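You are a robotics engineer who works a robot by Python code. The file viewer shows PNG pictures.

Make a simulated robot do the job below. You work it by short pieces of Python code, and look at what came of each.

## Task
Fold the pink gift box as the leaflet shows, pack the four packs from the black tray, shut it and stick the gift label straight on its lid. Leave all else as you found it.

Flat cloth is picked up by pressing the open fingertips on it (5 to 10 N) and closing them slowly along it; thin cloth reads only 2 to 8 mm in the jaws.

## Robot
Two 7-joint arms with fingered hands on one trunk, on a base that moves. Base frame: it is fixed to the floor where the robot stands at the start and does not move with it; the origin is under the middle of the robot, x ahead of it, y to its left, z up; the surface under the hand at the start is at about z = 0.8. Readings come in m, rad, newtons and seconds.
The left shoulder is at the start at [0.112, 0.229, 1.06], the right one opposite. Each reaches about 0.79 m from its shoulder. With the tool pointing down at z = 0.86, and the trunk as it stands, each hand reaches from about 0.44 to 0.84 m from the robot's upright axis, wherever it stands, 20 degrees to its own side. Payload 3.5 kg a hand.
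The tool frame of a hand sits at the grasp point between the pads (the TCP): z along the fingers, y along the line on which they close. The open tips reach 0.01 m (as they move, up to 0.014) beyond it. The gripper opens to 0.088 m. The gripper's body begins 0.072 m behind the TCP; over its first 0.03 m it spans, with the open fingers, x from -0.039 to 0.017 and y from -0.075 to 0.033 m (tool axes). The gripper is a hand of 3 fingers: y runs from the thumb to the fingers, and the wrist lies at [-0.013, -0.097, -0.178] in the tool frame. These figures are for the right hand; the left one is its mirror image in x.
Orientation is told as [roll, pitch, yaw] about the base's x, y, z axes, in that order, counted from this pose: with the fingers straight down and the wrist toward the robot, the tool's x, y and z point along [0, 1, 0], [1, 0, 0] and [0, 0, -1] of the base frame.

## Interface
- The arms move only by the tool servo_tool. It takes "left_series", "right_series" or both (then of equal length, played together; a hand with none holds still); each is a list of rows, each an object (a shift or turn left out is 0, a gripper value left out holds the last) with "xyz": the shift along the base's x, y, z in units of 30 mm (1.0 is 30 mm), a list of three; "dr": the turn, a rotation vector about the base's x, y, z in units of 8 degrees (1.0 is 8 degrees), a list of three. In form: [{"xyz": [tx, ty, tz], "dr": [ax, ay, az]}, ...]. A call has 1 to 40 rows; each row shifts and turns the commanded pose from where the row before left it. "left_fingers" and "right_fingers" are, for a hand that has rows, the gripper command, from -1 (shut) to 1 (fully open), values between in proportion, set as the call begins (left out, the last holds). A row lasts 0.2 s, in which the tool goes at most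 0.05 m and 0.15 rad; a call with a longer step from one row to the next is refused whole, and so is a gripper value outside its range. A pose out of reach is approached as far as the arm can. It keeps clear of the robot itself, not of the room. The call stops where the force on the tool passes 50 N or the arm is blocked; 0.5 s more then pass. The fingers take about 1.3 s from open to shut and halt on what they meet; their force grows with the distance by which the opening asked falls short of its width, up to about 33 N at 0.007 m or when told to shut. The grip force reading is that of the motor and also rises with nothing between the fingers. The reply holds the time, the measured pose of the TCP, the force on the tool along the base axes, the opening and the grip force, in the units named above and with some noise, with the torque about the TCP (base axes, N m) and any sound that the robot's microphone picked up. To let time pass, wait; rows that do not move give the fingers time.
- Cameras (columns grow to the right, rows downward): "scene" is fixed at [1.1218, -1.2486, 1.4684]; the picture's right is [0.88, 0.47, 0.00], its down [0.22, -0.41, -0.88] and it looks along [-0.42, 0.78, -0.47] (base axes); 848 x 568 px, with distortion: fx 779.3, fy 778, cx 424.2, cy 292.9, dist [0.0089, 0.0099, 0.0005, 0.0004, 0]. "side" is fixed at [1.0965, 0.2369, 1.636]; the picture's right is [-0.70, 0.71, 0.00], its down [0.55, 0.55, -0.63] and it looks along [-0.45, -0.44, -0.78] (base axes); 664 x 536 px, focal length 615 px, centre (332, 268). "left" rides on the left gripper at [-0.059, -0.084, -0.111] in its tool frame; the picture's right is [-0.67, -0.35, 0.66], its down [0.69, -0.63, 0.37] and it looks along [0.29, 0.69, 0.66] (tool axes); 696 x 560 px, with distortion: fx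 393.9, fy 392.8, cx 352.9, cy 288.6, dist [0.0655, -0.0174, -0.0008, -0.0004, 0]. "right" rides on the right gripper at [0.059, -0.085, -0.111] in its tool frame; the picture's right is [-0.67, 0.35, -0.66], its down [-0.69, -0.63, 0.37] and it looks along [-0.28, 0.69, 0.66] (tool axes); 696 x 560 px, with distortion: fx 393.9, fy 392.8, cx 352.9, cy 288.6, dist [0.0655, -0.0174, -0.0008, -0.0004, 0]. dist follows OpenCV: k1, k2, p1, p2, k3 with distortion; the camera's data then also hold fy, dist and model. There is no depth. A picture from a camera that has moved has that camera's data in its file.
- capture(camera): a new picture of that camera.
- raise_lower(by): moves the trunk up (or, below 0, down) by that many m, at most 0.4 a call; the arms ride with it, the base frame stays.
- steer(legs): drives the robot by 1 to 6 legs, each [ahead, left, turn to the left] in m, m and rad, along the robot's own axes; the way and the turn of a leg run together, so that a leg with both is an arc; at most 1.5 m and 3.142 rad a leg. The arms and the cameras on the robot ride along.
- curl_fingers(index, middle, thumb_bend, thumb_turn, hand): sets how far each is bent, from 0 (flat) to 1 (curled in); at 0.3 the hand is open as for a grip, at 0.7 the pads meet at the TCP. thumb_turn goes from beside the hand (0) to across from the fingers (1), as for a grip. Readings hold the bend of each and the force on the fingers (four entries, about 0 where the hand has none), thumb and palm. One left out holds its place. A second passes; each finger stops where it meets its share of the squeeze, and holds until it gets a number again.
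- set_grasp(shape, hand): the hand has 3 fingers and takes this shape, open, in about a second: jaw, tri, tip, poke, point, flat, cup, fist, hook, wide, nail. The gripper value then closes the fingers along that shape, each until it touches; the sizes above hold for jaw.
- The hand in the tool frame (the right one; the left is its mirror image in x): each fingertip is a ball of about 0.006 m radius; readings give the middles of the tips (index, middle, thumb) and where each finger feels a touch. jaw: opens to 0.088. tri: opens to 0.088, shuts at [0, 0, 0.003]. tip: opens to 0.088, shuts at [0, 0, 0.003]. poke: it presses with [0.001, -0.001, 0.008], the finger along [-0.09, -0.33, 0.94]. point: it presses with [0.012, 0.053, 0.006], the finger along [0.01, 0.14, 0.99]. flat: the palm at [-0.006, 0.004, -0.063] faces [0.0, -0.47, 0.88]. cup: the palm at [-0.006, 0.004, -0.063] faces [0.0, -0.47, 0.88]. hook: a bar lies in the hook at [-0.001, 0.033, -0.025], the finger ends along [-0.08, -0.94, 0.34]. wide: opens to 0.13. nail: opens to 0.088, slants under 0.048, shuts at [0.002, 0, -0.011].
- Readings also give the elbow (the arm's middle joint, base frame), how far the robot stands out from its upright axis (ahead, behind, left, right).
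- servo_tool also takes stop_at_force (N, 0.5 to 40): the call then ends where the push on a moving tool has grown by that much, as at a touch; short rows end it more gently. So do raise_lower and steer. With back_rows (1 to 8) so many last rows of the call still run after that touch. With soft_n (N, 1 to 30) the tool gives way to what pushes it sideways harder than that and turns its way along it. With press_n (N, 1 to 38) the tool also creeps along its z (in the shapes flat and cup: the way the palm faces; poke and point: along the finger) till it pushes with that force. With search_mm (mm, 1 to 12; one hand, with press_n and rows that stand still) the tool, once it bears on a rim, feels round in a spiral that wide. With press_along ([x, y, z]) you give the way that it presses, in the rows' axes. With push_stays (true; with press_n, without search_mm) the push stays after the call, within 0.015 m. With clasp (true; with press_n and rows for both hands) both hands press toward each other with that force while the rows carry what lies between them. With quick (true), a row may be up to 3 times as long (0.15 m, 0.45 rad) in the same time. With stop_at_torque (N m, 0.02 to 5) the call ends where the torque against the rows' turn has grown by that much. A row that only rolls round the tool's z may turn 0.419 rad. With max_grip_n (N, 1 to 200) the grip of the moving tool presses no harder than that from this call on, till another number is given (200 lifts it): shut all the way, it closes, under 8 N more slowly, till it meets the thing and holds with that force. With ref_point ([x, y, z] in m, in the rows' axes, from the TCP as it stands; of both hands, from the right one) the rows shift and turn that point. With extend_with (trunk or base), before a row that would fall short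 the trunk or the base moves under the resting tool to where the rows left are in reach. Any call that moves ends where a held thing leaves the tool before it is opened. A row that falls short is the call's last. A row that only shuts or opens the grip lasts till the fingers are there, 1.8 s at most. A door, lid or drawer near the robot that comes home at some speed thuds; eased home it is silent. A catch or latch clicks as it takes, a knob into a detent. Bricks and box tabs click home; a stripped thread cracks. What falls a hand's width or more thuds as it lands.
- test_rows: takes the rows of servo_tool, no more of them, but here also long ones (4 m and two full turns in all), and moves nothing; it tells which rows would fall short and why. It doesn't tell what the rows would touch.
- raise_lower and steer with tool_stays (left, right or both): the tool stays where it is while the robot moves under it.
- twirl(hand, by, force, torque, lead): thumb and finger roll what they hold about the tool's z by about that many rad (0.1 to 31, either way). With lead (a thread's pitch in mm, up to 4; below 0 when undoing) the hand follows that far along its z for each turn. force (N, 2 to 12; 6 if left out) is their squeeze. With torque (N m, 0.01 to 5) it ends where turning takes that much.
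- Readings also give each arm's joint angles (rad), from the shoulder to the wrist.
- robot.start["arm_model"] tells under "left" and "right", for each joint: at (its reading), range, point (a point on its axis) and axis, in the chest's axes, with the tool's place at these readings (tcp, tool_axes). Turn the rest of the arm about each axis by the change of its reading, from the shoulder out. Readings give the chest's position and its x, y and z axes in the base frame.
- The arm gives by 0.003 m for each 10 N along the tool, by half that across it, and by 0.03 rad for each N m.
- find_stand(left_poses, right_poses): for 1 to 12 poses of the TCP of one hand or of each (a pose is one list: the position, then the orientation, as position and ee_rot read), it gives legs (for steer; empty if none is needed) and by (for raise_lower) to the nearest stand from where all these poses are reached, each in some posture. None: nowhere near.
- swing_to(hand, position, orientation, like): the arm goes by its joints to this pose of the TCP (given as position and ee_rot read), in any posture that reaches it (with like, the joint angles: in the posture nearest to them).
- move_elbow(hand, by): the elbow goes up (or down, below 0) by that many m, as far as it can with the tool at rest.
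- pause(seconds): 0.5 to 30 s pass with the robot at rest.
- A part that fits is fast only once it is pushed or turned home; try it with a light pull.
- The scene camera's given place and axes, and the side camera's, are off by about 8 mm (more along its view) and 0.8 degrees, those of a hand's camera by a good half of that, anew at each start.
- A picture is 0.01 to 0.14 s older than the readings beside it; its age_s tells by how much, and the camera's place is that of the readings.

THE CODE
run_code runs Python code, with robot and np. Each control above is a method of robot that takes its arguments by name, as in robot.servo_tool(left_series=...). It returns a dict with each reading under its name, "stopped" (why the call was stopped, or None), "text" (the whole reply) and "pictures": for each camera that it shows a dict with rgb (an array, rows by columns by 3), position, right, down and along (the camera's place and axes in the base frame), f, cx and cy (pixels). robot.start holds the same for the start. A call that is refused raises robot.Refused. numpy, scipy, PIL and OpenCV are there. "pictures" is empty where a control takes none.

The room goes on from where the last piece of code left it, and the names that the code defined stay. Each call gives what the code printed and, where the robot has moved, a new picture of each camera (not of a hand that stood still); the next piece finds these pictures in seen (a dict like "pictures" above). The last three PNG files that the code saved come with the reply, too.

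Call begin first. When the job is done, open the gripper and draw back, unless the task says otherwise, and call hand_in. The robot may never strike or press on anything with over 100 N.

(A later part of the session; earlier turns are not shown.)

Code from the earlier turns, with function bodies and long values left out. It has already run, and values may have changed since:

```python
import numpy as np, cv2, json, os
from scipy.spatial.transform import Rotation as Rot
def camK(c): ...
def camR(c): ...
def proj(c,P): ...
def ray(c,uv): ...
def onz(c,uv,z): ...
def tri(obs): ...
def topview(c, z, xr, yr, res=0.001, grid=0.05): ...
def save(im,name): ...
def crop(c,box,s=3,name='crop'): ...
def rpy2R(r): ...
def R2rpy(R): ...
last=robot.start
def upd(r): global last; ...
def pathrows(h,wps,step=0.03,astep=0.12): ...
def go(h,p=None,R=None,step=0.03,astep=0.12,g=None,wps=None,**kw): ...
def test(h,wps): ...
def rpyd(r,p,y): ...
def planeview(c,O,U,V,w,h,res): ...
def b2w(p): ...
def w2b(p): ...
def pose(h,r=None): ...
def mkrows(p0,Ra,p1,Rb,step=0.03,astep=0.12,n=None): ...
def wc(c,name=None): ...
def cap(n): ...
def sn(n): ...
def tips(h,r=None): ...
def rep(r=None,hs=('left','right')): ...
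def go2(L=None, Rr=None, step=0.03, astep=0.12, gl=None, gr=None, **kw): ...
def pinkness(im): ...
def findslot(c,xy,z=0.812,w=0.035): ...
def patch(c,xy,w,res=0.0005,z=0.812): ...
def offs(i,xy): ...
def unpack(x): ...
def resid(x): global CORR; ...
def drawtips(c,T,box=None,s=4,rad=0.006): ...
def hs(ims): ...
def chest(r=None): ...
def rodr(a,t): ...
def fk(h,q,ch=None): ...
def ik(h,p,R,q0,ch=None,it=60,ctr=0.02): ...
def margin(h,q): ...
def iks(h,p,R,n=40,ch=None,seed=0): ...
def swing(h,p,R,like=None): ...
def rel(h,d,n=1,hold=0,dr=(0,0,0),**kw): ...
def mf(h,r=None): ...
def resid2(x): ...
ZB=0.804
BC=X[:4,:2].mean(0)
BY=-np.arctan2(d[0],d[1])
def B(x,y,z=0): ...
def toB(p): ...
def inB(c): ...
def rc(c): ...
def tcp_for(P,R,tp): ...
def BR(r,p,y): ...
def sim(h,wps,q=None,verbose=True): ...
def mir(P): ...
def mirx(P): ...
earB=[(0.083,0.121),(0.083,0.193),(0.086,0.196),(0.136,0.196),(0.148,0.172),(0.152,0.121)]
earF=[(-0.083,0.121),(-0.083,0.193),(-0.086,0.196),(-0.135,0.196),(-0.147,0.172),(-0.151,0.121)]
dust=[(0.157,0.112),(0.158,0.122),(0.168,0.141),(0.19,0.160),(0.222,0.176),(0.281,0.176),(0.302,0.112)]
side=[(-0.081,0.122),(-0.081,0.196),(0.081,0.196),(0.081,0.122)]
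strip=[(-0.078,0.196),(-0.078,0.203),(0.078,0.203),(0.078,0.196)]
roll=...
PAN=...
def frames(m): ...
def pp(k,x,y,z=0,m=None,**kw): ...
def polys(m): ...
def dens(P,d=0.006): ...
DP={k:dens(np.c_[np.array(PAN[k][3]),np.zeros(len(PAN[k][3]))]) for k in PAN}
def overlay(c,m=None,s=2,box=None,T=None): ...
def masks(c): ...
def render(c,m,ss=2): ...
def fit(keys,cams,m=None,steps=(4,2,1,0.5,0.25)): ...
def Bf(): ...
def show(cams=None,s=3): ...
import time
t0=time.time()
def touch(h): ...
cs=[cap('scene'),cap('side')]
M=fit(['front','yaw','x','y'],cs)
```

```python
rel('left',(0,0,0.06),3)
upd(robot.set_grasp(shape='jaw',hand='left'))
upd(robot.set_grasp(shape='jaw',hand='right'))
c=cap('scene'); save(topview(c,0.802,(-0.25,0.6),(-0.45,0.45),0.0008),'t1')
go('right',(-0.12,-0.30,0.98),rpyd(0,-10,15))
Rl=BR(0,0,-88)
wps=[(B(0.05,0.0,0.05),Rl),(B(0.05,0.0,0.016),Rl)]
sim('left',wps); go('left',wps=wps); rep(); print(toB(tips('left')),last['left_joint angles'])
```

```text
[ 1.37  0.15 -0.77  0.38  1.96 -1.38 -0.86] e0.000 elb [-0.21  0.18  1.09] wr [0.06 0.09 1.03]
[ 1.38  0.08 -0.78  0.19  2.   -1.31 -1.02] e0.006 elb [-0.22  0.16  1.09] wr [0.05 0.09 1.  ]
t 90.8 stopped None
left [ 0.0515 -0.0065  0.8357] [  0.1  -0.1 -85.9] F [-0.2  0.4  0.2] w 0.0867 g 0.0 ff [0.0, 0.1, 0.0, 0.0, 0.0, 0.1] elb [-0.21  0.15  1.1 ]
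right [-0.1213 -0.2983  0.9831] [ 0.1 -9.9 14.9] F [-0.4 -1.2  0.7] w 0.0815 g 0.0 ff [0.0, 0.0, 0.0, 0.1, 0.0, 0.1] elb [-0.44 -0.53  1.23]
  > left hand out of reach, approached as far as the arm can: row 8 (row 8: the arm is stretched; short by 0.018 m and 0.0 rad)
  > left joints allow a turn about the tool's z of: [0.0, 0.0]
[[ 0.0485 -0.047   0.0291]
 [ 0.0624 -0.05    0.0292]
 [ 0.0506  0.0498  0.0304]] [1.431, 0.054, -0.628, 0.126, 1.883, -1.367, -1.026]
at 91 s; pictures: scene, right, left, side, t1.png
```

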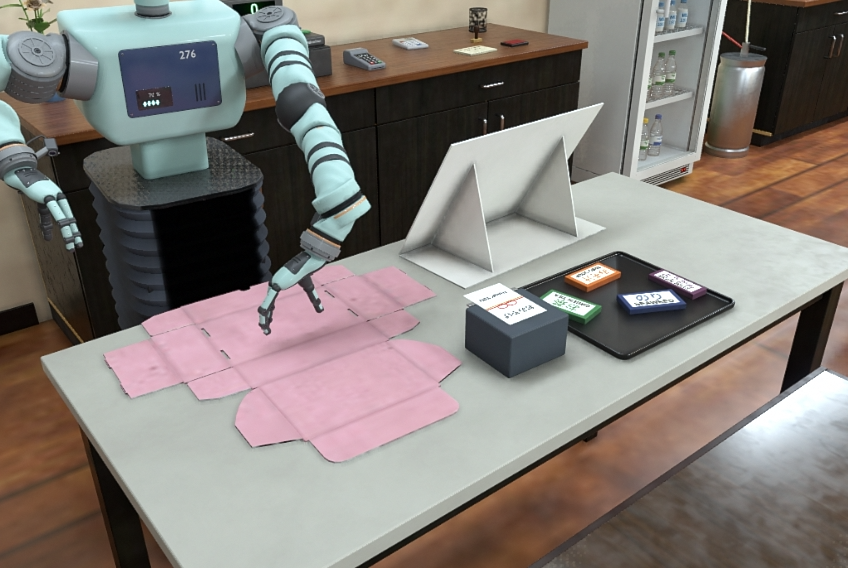

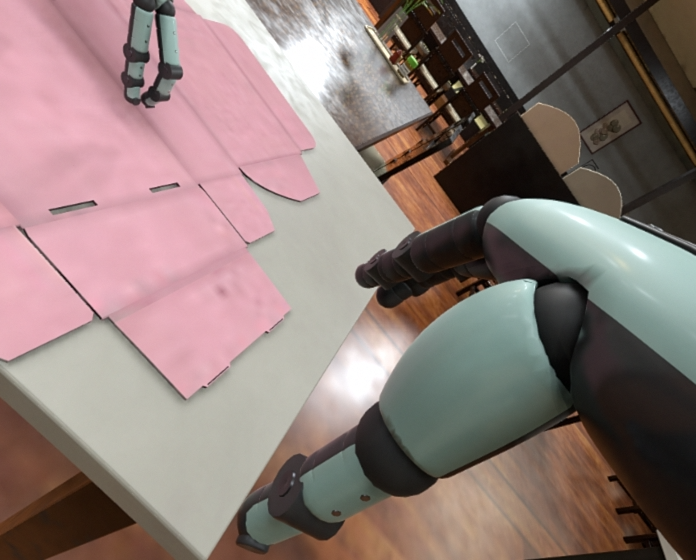

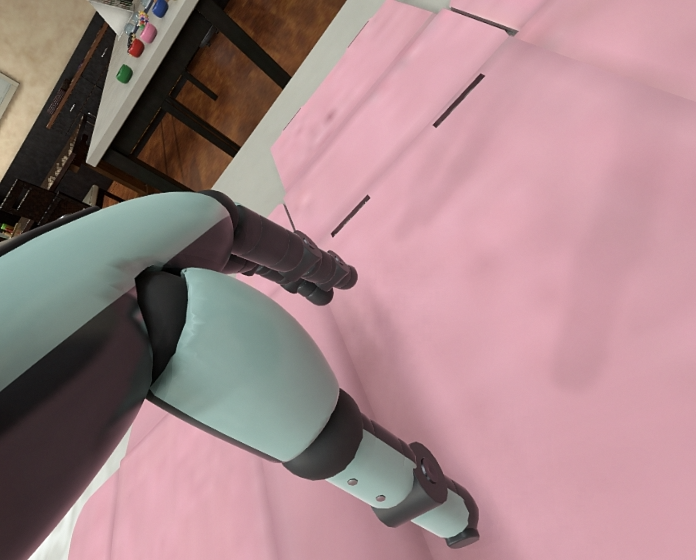

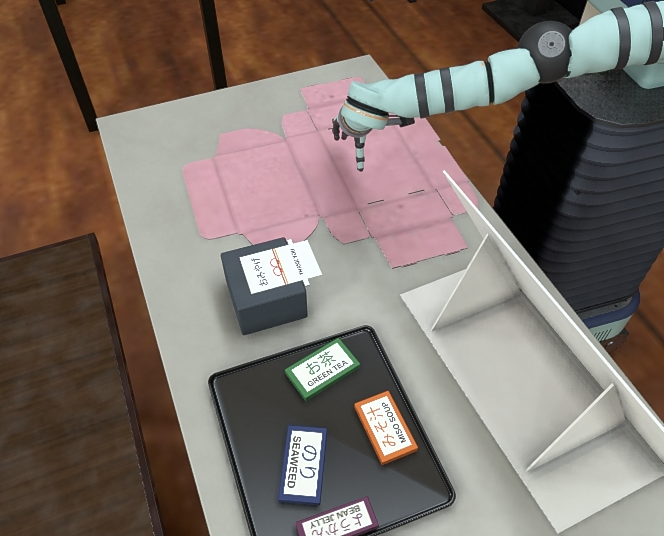

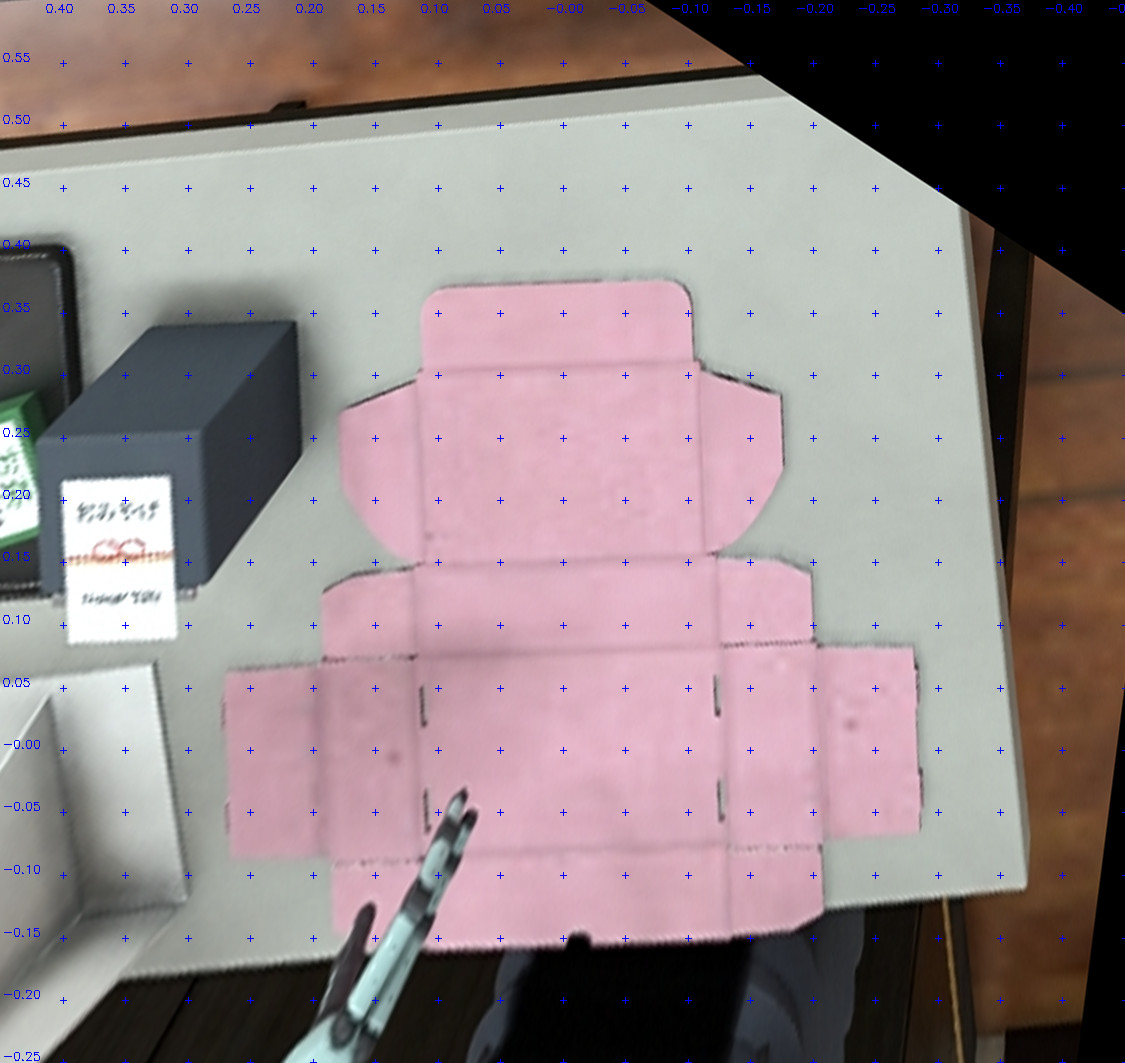

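```python
go('left',(-0.02,0.05,0.87),Rl)
upd(robot.steer(legs=[[0.06,-0.06,0]])); print(b2w([*last['robot x, y, heading'][:2],0]),last['robot x, y, heading'][2])
go('left',wps=[(B(0.05,0.0,0.04),Rl),(B(0.05,0.0,0.014),Rl)]); go('left',B(0.05,0,0.011),Rl); rep(); print(toB(tips('left')),last['left_joint angles'])
def press(h,n,rows=5,stay=True,**kw):
    a={h+'_series':[{'xyz':[0,0,0]}]*rows,'press_n':n}
    if stay: a['push_stays']=True
    return upd(robot.servo_tool(**a,**kw))
press('left',6,6); rep(hs=['left']); print(toB(tips('left')))
```

```text
[-0.5031 -0.0621  0.    ] -0.501
t 97.9 stopped None
left [ 0.0505 -0.0057  0.816 ] [ -0.1   0.1 -86.3] F [0.  0.4 0.2] w 0.0867 g 0.1 ff [0.0, 0.1, 0.0, 0.1, 0.1, 0.0] elb [-0.19  0.25  1.01]
right [-0.0602 -0.3582  0.9829] [ 0.1 -9.9 15. ] F [-0.3 -0.5 -0.1] w 0.0815 g 0.0 ff [0.0, 0.0, 0.0, 0.0, 0.0, 0.0] elb [-0.38 -0.59  1.23]
  > left joints allow a turn about the tool's z of: [0.698, -3.142]
[[ 0.0472 -0.0461  0.0094]
 [ 0.0611 -0.0492  0.0093]
 [ 0.0501  0.0507  0.0107]] [1.009, 0.457, -0.763, 1.117, 1.82, -1.381, -0.581]
t 99.5 stopped None
left [ 0.0496 -0.0059  0.8126] [  0.2  -0.5 -86.1] F [0.4 1.  6.7] w 0.0867 g 0.0 ff [0.0, 6.1, 0.1, 0.1, 0.1, 0.0] elb [-0.19  0.25  1.01]
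  > left_mean force: [0.5, 0.64, 3.32]
  > left_still pressing with: 6
  > left_touch: [-, [0.0078, 0.0536, 0.0097], -]
  > right_mean force: [-0.02, 0.02, -0.19]
  > left joints allow a turn about the tool's z of: [0.524, -3.142]
[[ 0.0465 -0.0463  0.0064]
 [ 0.0611 -0.0498  0.0052]
 [ 0.049   0.0505  0.0069]]
at 100 s; pictures: scene, right, left, side
```

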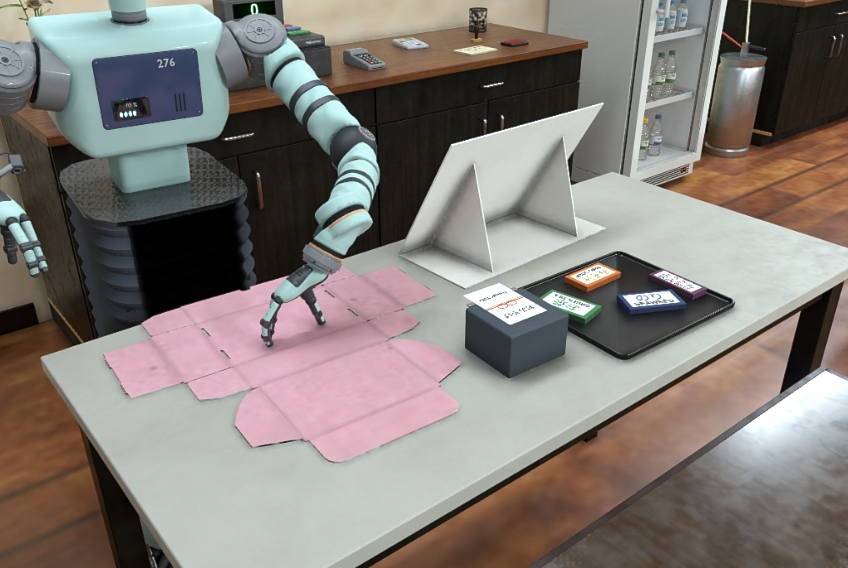

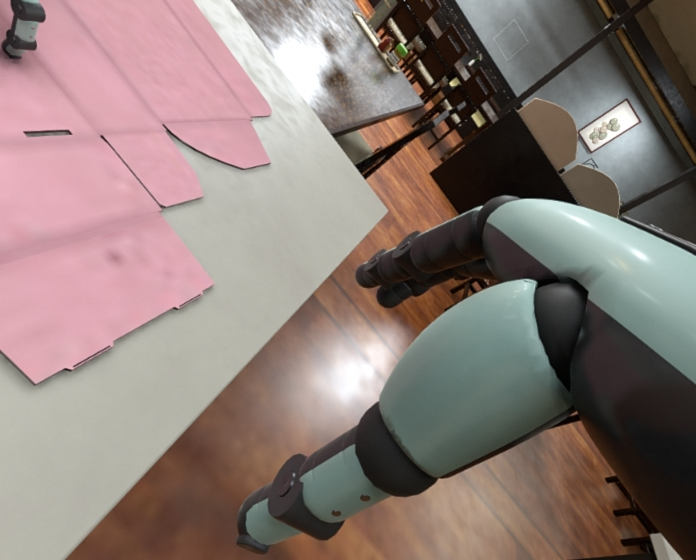

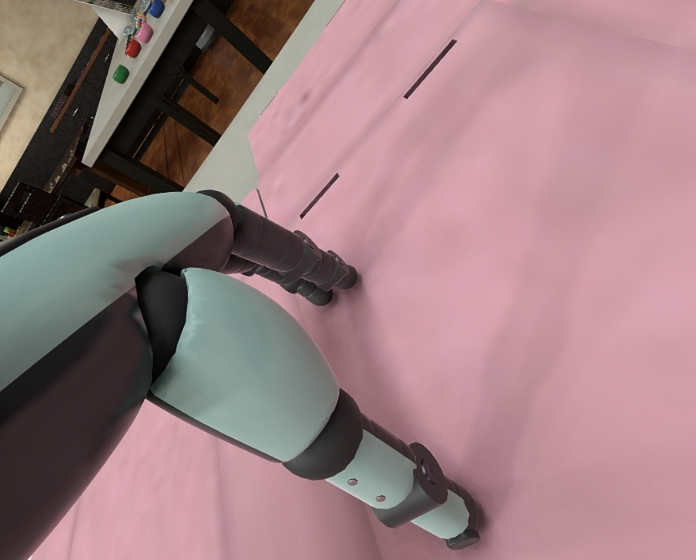

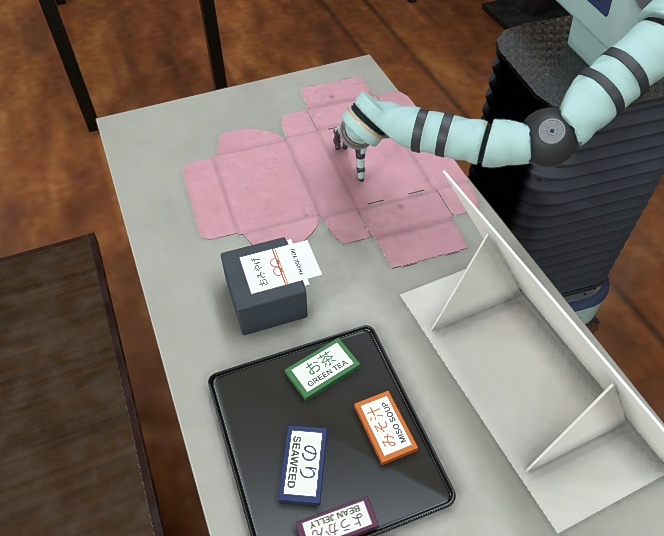

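```python
rel('left',(0,0,0),1,4,dr=(-1.1,0,0),press_n=6,push_stays=True); rep(hs=['left'])
rel('left',(-0.04,-0.055,0),10,2,dr=(0,0,2),press_n=5,push_stays=True); rep(hs=['left'])
M['x']-=0.04;M['y']-=0.055;M['yaw']+=2
cs=[cap('scene'),cap('side')]; M=fit(['yaw','x','y'],cs); show(cs[:1])
```

```text
t 103.1 stopped None
left [ 0.0495 -0.0059  0.8097] [  0.   -1.4 -85.9] F [0.6 1.1 5.5] w 0.0822 g 0.1 ff [0.0, 4.9, 0.1, 0.0, 1.0, 0.0] elb [-0.19  0.24  1.01]
  > left_mean force: [0.63, -0.11, 5.7]
  > left_still pressing with: 6
  > left_touch: [-, [0.0079, 0.0515, 0.0089], [0.0004, -0.0506, 0.0072]]
  > right_mean force: [-0.09, -0.04, -0.15]
  > left joints allow a turn about the tool's z of: [0.524, -3.142]
t 105.9 stopped None
left [ 0.0097 -0.0602  0.8108] [ -0.3  -1.4 -84. ] F [2.  1.6 6.2] w 0.0768 g 0.0 ff [0.0, 2.4, 0.0, 0.1, 3.1, 0.0] elb [-0.2   0.24  1.  ]
  > left_mean force: [1.62, 0.9, 4.64]
  > left_still pressing with: 5
  > left_touch: [-, [0.0092, 0.053, 0.0093], [-0.0041, -0.0517, 0.0072]]
  > right_mean force: [0.08, -0.02, -0.39]
  > left joints allow a turn about the tool's z of: [0.873, -2.269]
cost 1331 {'yaw': 2.0, 'x': -0.0001, 'y': -0.0083}
at 106 s; pictures: scene, left, side, o0.png
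```

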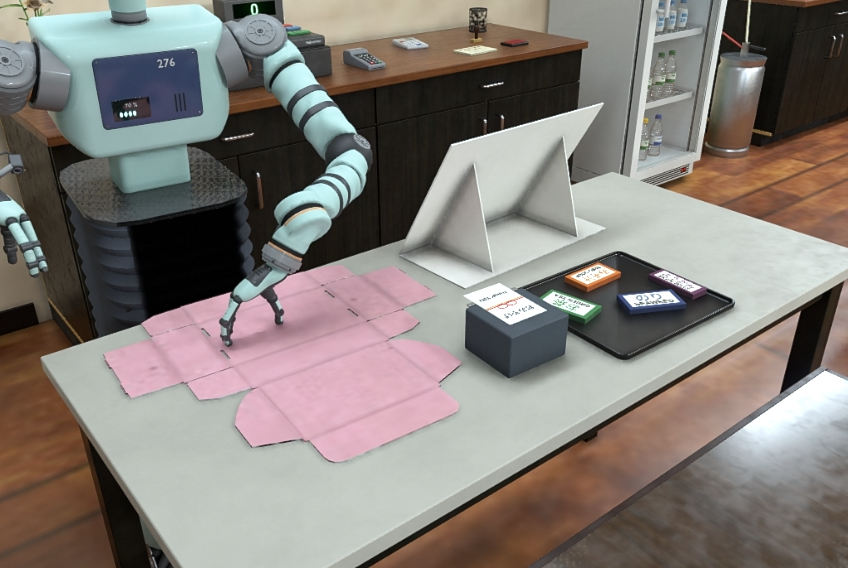

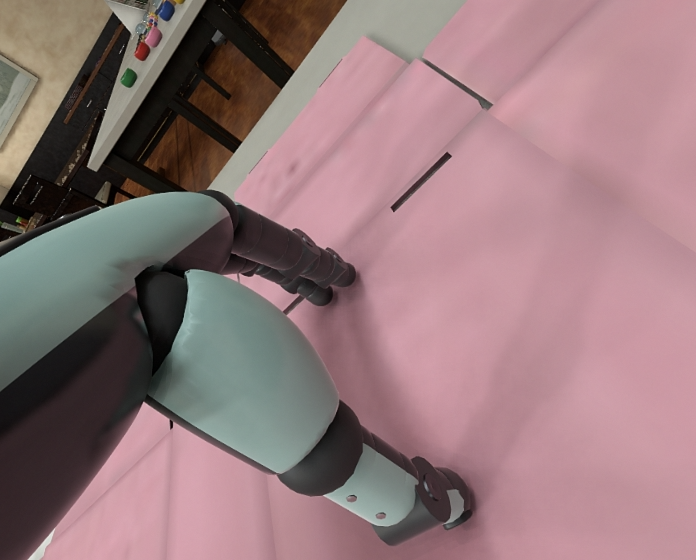

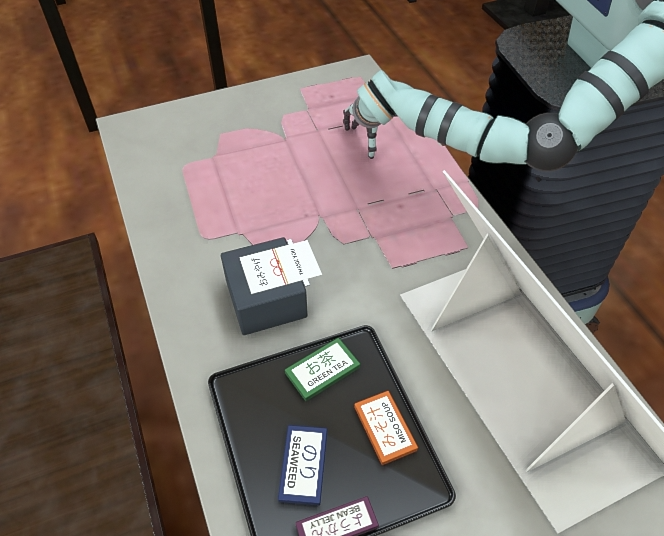

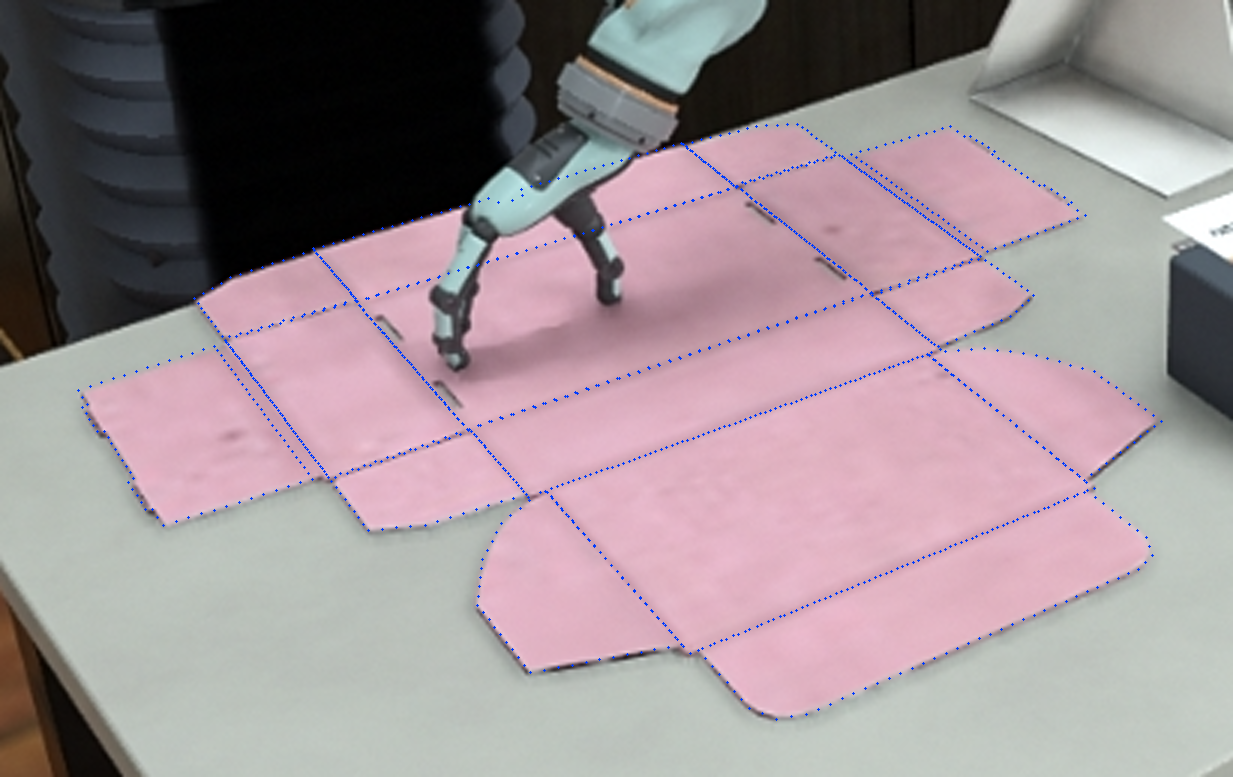

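```python
go('right',(-0.02,-0.30,0.90),rpyd(0,0,45))
upd(robot.set_grasp(shape='nail',hand='right'))
ims=[]
for g in (0.0,-0.4,-1):
    upd(robot.servo_tool(right_series=[{'xyz':[0,0,0]}]*8,right_fingers=g)); print(g,last['right_gripper_width'],last['right_bend'],last['right_fingertips'])
    ims.append(drawtips(cap('scene'),tips('right'),s=4)); ims.append(crop(cap('right'),(200,200,600,560),1,None))
save(np.vstack([hs(ims[0::2])[:,:1100][:400] if False else cv2.resize(hs(ims[0::2]),(1212,400)),hs(ims[1::2])]),'a'); rep()
```

```text
0.0 0.0445 [0.57, 0.93, 0.38, 1.0] [[0.0005, 0.0283, -0.0108], [-0.0078, -0.0029, -0.0397], [-0.0001, -0.0284, -0.0107]]
-0.4 0.027 [0.7, 0.93, 0.5, 1.0] [[0.0003, 0.0186, -0.0111], [-0.0078, -0.0029, -0.0397], [0.0013, -0.0195, -0.0111]]
-1 0.0 [0.77, 1.0, 0.56, 1.0] [[0.0039, 0.0025, -0.011], [-0.0065, -0.0021, -0.0479], [0.0002, -0.0042, -0.012]]
t 120.8 stopped None
left [ 0.0105 -0.0621  0.8117] [ -0.3  -1.4 -83.9] F [-0.2 -0.9  6.7] w 0.078 g 0.1 ff [0.0, 2.6, 0.1, 0.0, 3.9, 0.1] elb [-0.2   0.24  0.99]
right [-0.0199 -0.2999  0.9004] [ 0.2 -0.2 45.1] F [ 0.1  0.6 -0.8] w 0.0 g 32.8 ff [0.0, 0.0, 0.0, 0.1, 0.0, 0.0] elb [-0.29 -0.56  1.15]
  > left_mean force: [-0.29, 0.98, 5.53]
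  > left_still pressing with: 5
  > left_touch: [-, [0.0086, 0.0524, 0.0098], [-0.0028, -0.0498, 0.0075]]
  > right_mean force: [0.13, 0.05, 0.07]
  > right joints allow a turn about the tool's z of: [1.745, -4.363]
at 121 s; pictures: scene, right, side, a.png
```

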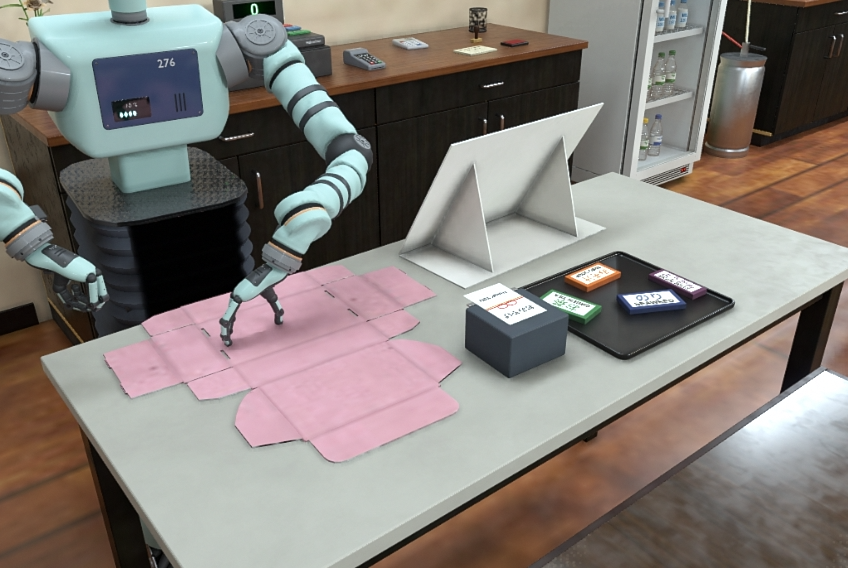

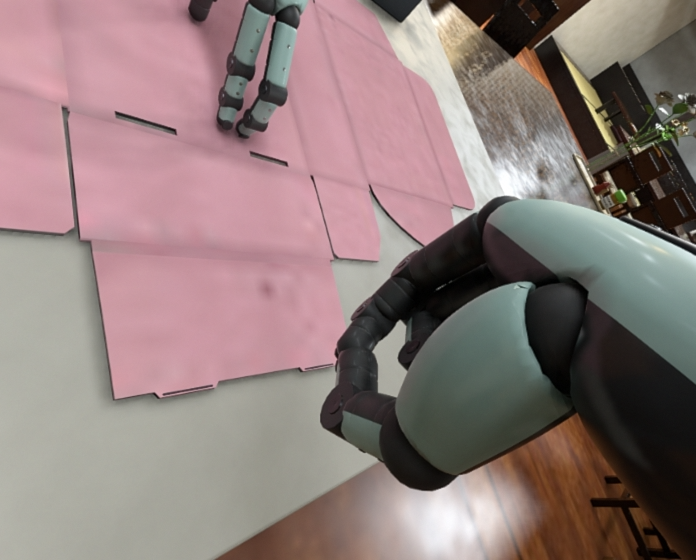

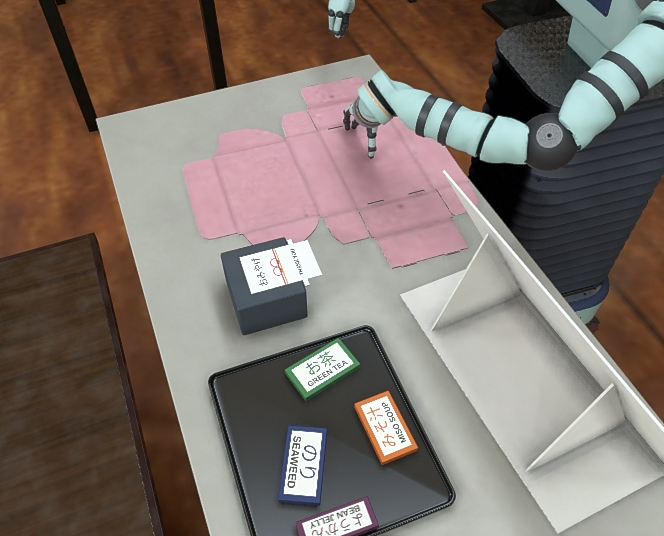

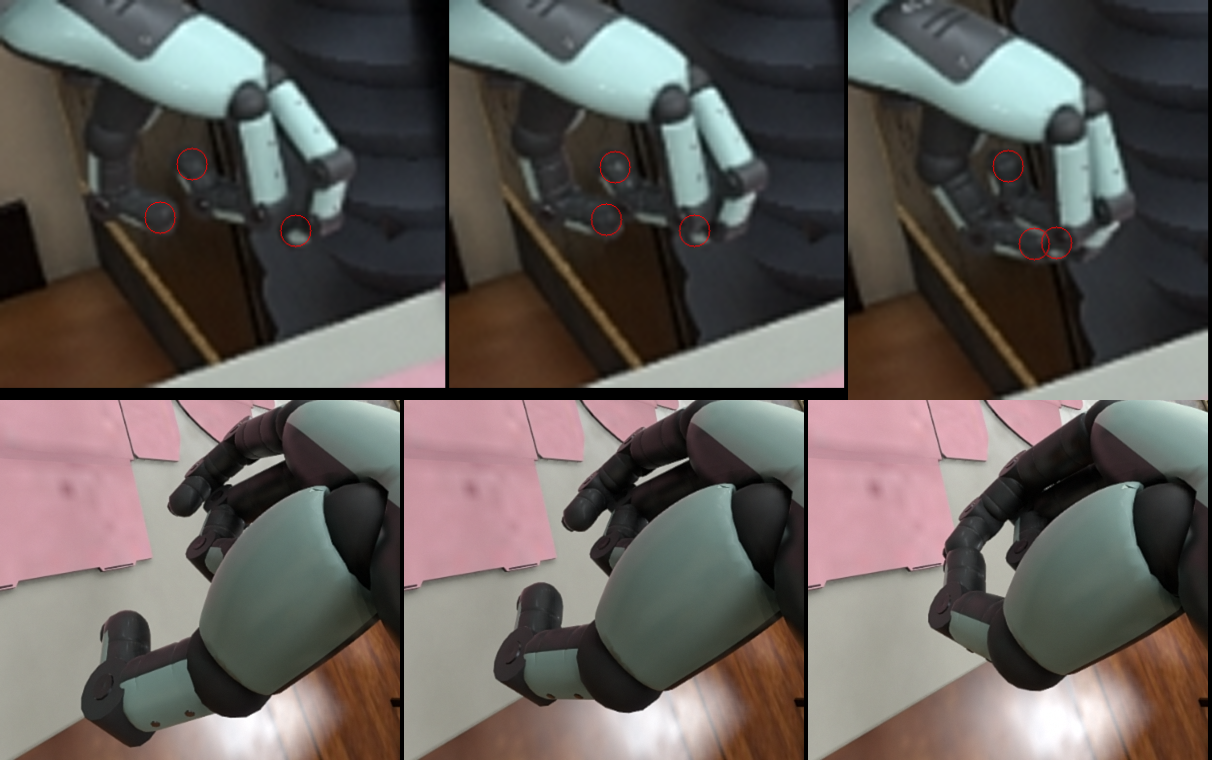

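```python
def hold(h,x,y,yaw,n=8,lift=0.03,z=0.0):
    # open jaw, tips level, pressed on the card
    R=BR(0,0,yaw)@rodr((1,0,0),np.radians(TILT))
    p,_=pose(h)
    go(h,wps=[(p+[0,0,lift],None),(B(x,y,max(z+0.04,p[2]+lift-ZB)),R),(B(x,y,z+0.014),R)],g=1)
    go(h,B(x,y,z+0.0095),R)
    press(h,n,7)
Rl=pose('left')[1]; Rt=rpyd(0,0,-84).T@Rl; print(np.degrees(Rot.from_matrix(Rt).as_rotvec()))
TILT=np.degrees(Rot.from_matrix(Rt).as_rotvec())[0]
hold('left',0.062,0.005,-85); rep(hs=['left'])
upd(robot.servo_tool(right_series=[{'xyz':[0,0,0]}]*8,right_fingers=0.05)); print(last['right_fingertips'])
NT=np.array(last['right_fingertips'][2])
Ra=BR(0,-30,10)
wps=[(tcp_for(B(-0.12,-0.15,0.08),BR(0,-10,20),NT),BR(0,-10,20)),(tcp_for(B(-0.175,-0.085,0.03),BR(0,-15,10),NT),BR(0,-15,10)),(tcp_for(B(-0.175,-0.085,-0.012),Ra,NT),Ra)]
sim('right',wps); test('right',wps)
```

```text
[-1.3755 -0.2847 -0.1395]
t 127.7 stopped None
left [ 0.0619 -0.0035  0.81  ] [  0.3  -1.7 -83.1] F [-1.   1.2  7.7] w 0.0867 g 0.1 ff [0.0, 5.5, 0.0, 0.1, 2.0, 0.0] elb [-0.19  0.24  1.01]
  > left_mean force: [0.14, 1.72, 6.55]
  > left_still pressing with: 8
  > left_touch: [-, [0.0076, 0.0519, 0.0096], [-0.0005, -0.0513, 0.0061]]
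  > right_mean force: [-0.06, 0.1, 0.05]
  > left joints allow a turn about the tool's z of: [0.524, -2.967]
[[-0.0002, 0.0292, -0.0107], [-0.0074, -0.0029, -0.0402], [-0.0005, -0.0292, -0.0108]]
[ 0.84  0.91 -1.11  2.31  0.72 -1.5   1.62] e0.000 elb [-0.25 -0.49  1.04] wr [-0.2  -0.21  1.04]
[ 0.64  0.57 -1.25  2.26  0.39 -1.9   1.91] e0.000 elb [-0.28 -0.42  0.94] wr [-0.28 -0.13  0.98]
[ 0.61  0.59 -1.48  2.12 -0.11 -1.74  2.08] e0.000 elb [-0.3  -0.43  0.94] wr [-0.31 -0.14  0.9 ]
every row is in reach
right fingertips at the last pose, as now bent (base frame): [[0.216, -0.379, 0.82], [0.173, -0.374, 0.831], [0.167, -0.365, 0.792]]
at 131 s; pictures: scene, right, left, side
```

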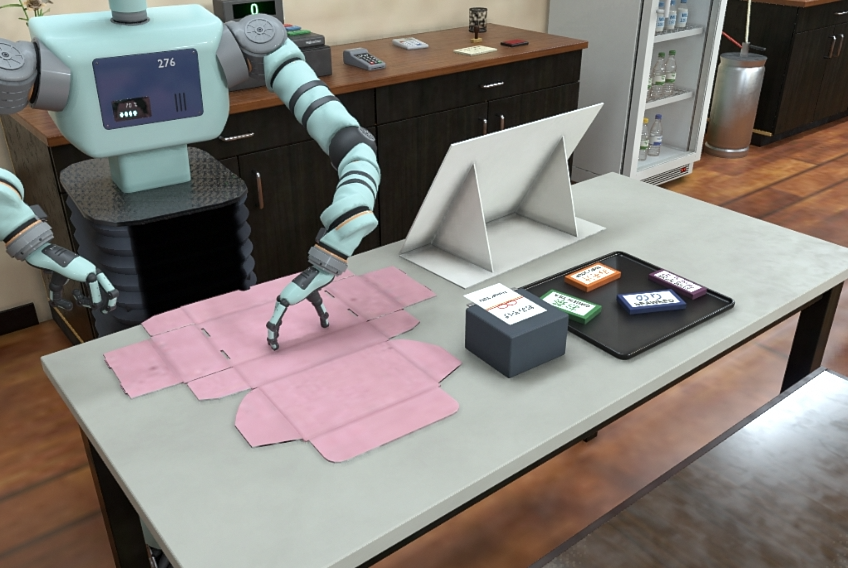

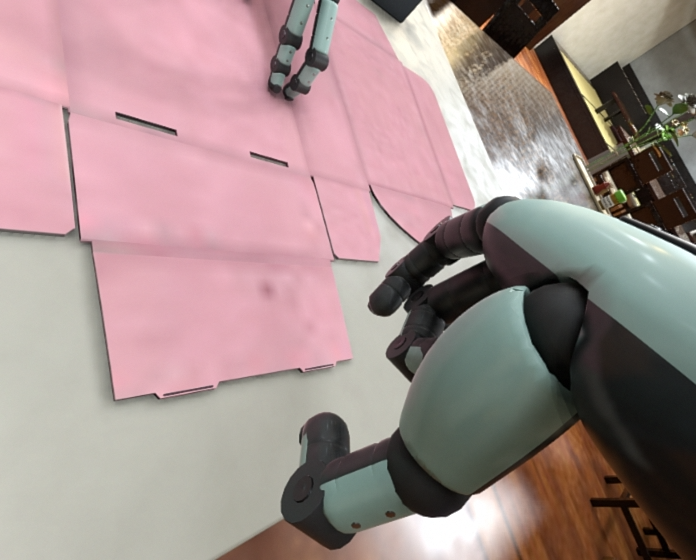

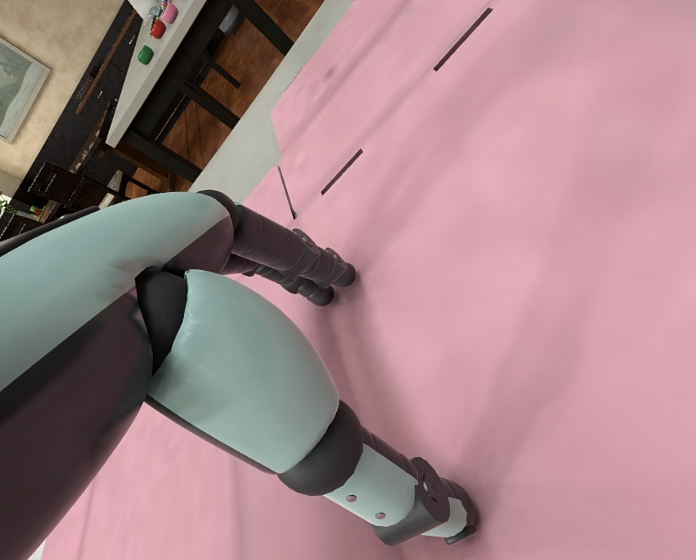

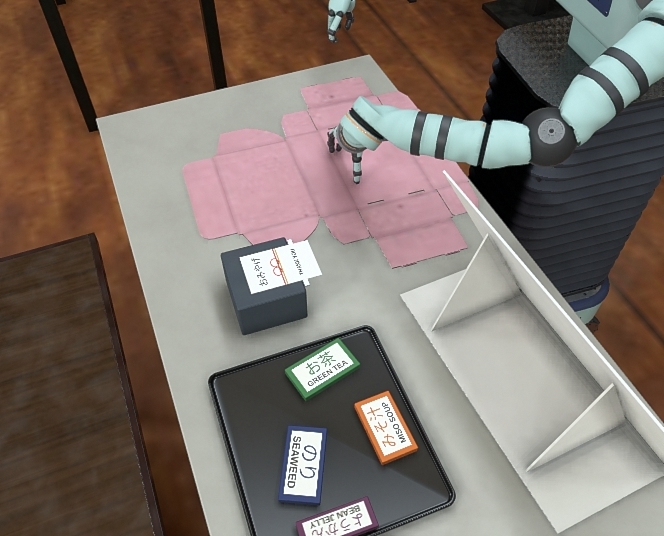

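```python
Ra=BR(0,-35,10)
wps[-1]=(tcp_for(B(-0.175,-0.085,-0.012),Ra,NT),Ra)
go('right',wps=wps); rep(hs=['right'])
go('right',tcp_for(B(-0.148,-0.085,-0.011),Ra,NT),Ra,step=0.008); print(toB(tips('right')),last['right_finger forces'])
for x,z in((-0.147,0.0),(-0.143,0.010),(-0.133,0.022)):
    go('right',tcp_for(B(x,-0.085,z),Ra,NT),Ra,step=0.005); print(toB(tips('right')[2]),last['right_finger forces'],last.get('right_touch'))
rep()
```

```text
t 136.0 stopped None
right [-0.1433 -0.0935  0.8   ] [ -0.5 -34.8  12.1] F [ 0.6 -0.3 -0.4] w 0.0457 g 0.0 ff [0.0, 0.0, 0.0, 0.1, 0.0, 0.0] elb [-0.3  -0.43  0.93]
  > left_still pressing with: 8
  > left_touch: [-, [0.0072, 0.0535, 0.0095], [-0.0034, -0.0525, 0.0061]]
  > right joints allow a turn about the tool's z of: [1.396, -2.793]
[[-0.1032 -0.0757  0.0243]
 [-0.1445 -0.0904  0.0301]
 [-0.1512 -0.0836 -0.0102]] [0.1, 0.0, 0.1, 0.0, 7.7, 0.0]
[-0.1529 -0.0831 -0.0055] [0.0, 0.1, 0.0, 0.0, 14.8, 0.0] [None, None, [-0.001, -0.0299, -0.0027]]
[-0.1321 -0.0884  0.0176] [0.0, 0.0, 0.1, 0.0, 1.6, 0.0] [None, None, [-0.0018, -0.0177, -0.0171]]
[-0.1376 -0.0859  0.0224] [0.0, 0.0, 0.1, 0.0, 2.4, 0.0] [None, None, [-0.0002, -0.0268, -0.0153]]
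t 140.7 stopped None
left [ 0.0621 -0.002   0.8136] [  0.1  -0.7 -83.3] F [1.3 0.3 7.7] w 0.077 g 0.2 ff [0.0, 0.0, 0.0, 0.1, 8.7, 0.2] elb [-0.19  0.24  1.01]
right [-0.1032 -0.0921  0.8351] [ -0.3 -35.2  11.9] F [-0.8 -1.2 -1.6] w 0.0468 g 0.1 ff [0.0, 0.0, 0.1, 0.0, 2.4, 0.0] elb [-0.28 -0.43  0.95]
  > left_still pressing with: 8
  > left_touch: [-, -, [-0.0039, -0.052, 0.0066]]
  > right_touch: [-, -, [-0.0002, -0.0268, -0.0153]]
  > right joints allow a turn about the tool's z of: [1.222, -2.967]
at 141 s; pictures: scene, right, side
```

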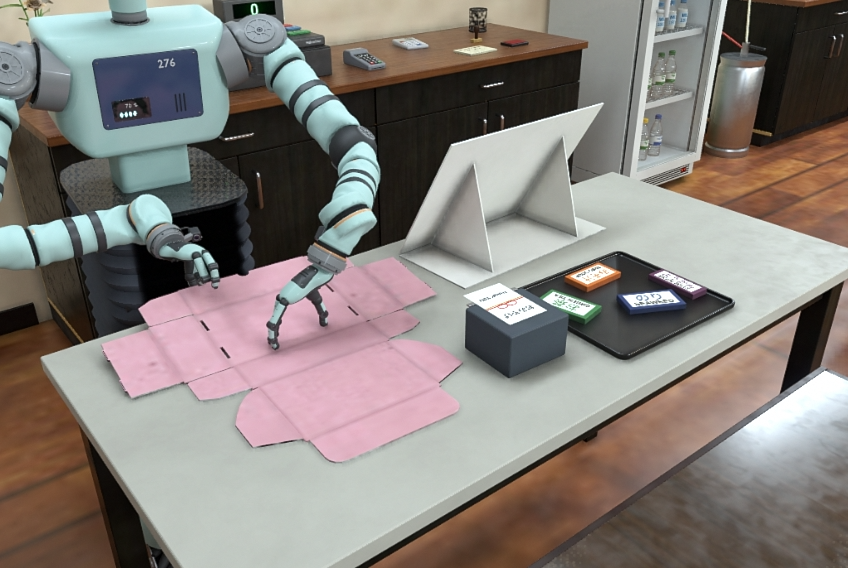

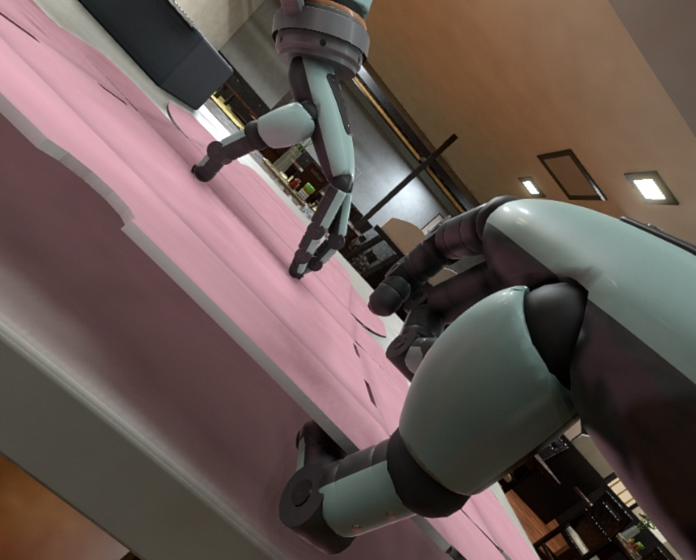

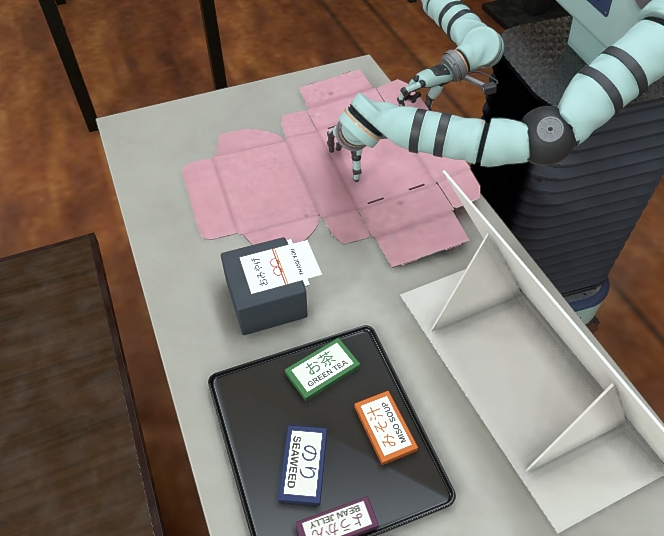

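```python
cs=[sn('scene'),sn('side')]
m={**M,'pit':6,'z':ZB+0.008,'back':6,'front':10}
m=fit(['pit','z','front','back','lid','rol','x','y','yaw','sL','sR'],cs,m)
for i,c in enumerate(cs): save(overlay(c,m,3),'o%d'%i)
upd(robot.pause(seconds=1)); rep()
```

```text
cost 1760 {'pit': 6.0, 'z': 0.8118, 'front': 9.2, 'back': 6.0, 'lid': 0.0, 'rol': 0.0, 'x': 0.0004, 'y': -0.0083, 'yaw': 2.1, 'sL': 0.8, 'sR': 0.8}
t 143.9 stopped None
left [ 0.0627 -0.002   0.8139] [  0.1  -0.7 -83.3] F [0.7 0.7 8. ] w 0.077 g 0.1 ff [0.1, 0.1, 0.1, 0.1, 8.5, 0.0] elb [-0.19  0.24  1.01]
right [-0.1033 -0.0917  0.835 ] [ -0.3 -35.2  11.9] F [-2.  -1.6 -2.1] w 0.0459 g 0.1 ff [0.0, 0.0, 0.0, 0.0, 2.4, 0.0] elb [-0.28 -0.43  0.95]
  > left_mean force: [1.47, -0.11, 8.68]
  > left_still pressing with: 8
  > left_touch: [-, -, [-0.0039, -0.052, 0.0069]]
  > right_mean force: [-1.92, -0.22, -1.84]
  > right_touch: [-, -, [0.0, -0.0259, -0.0145]]
at 144 s; pictures: scene, side, o0.png, o1.png
```

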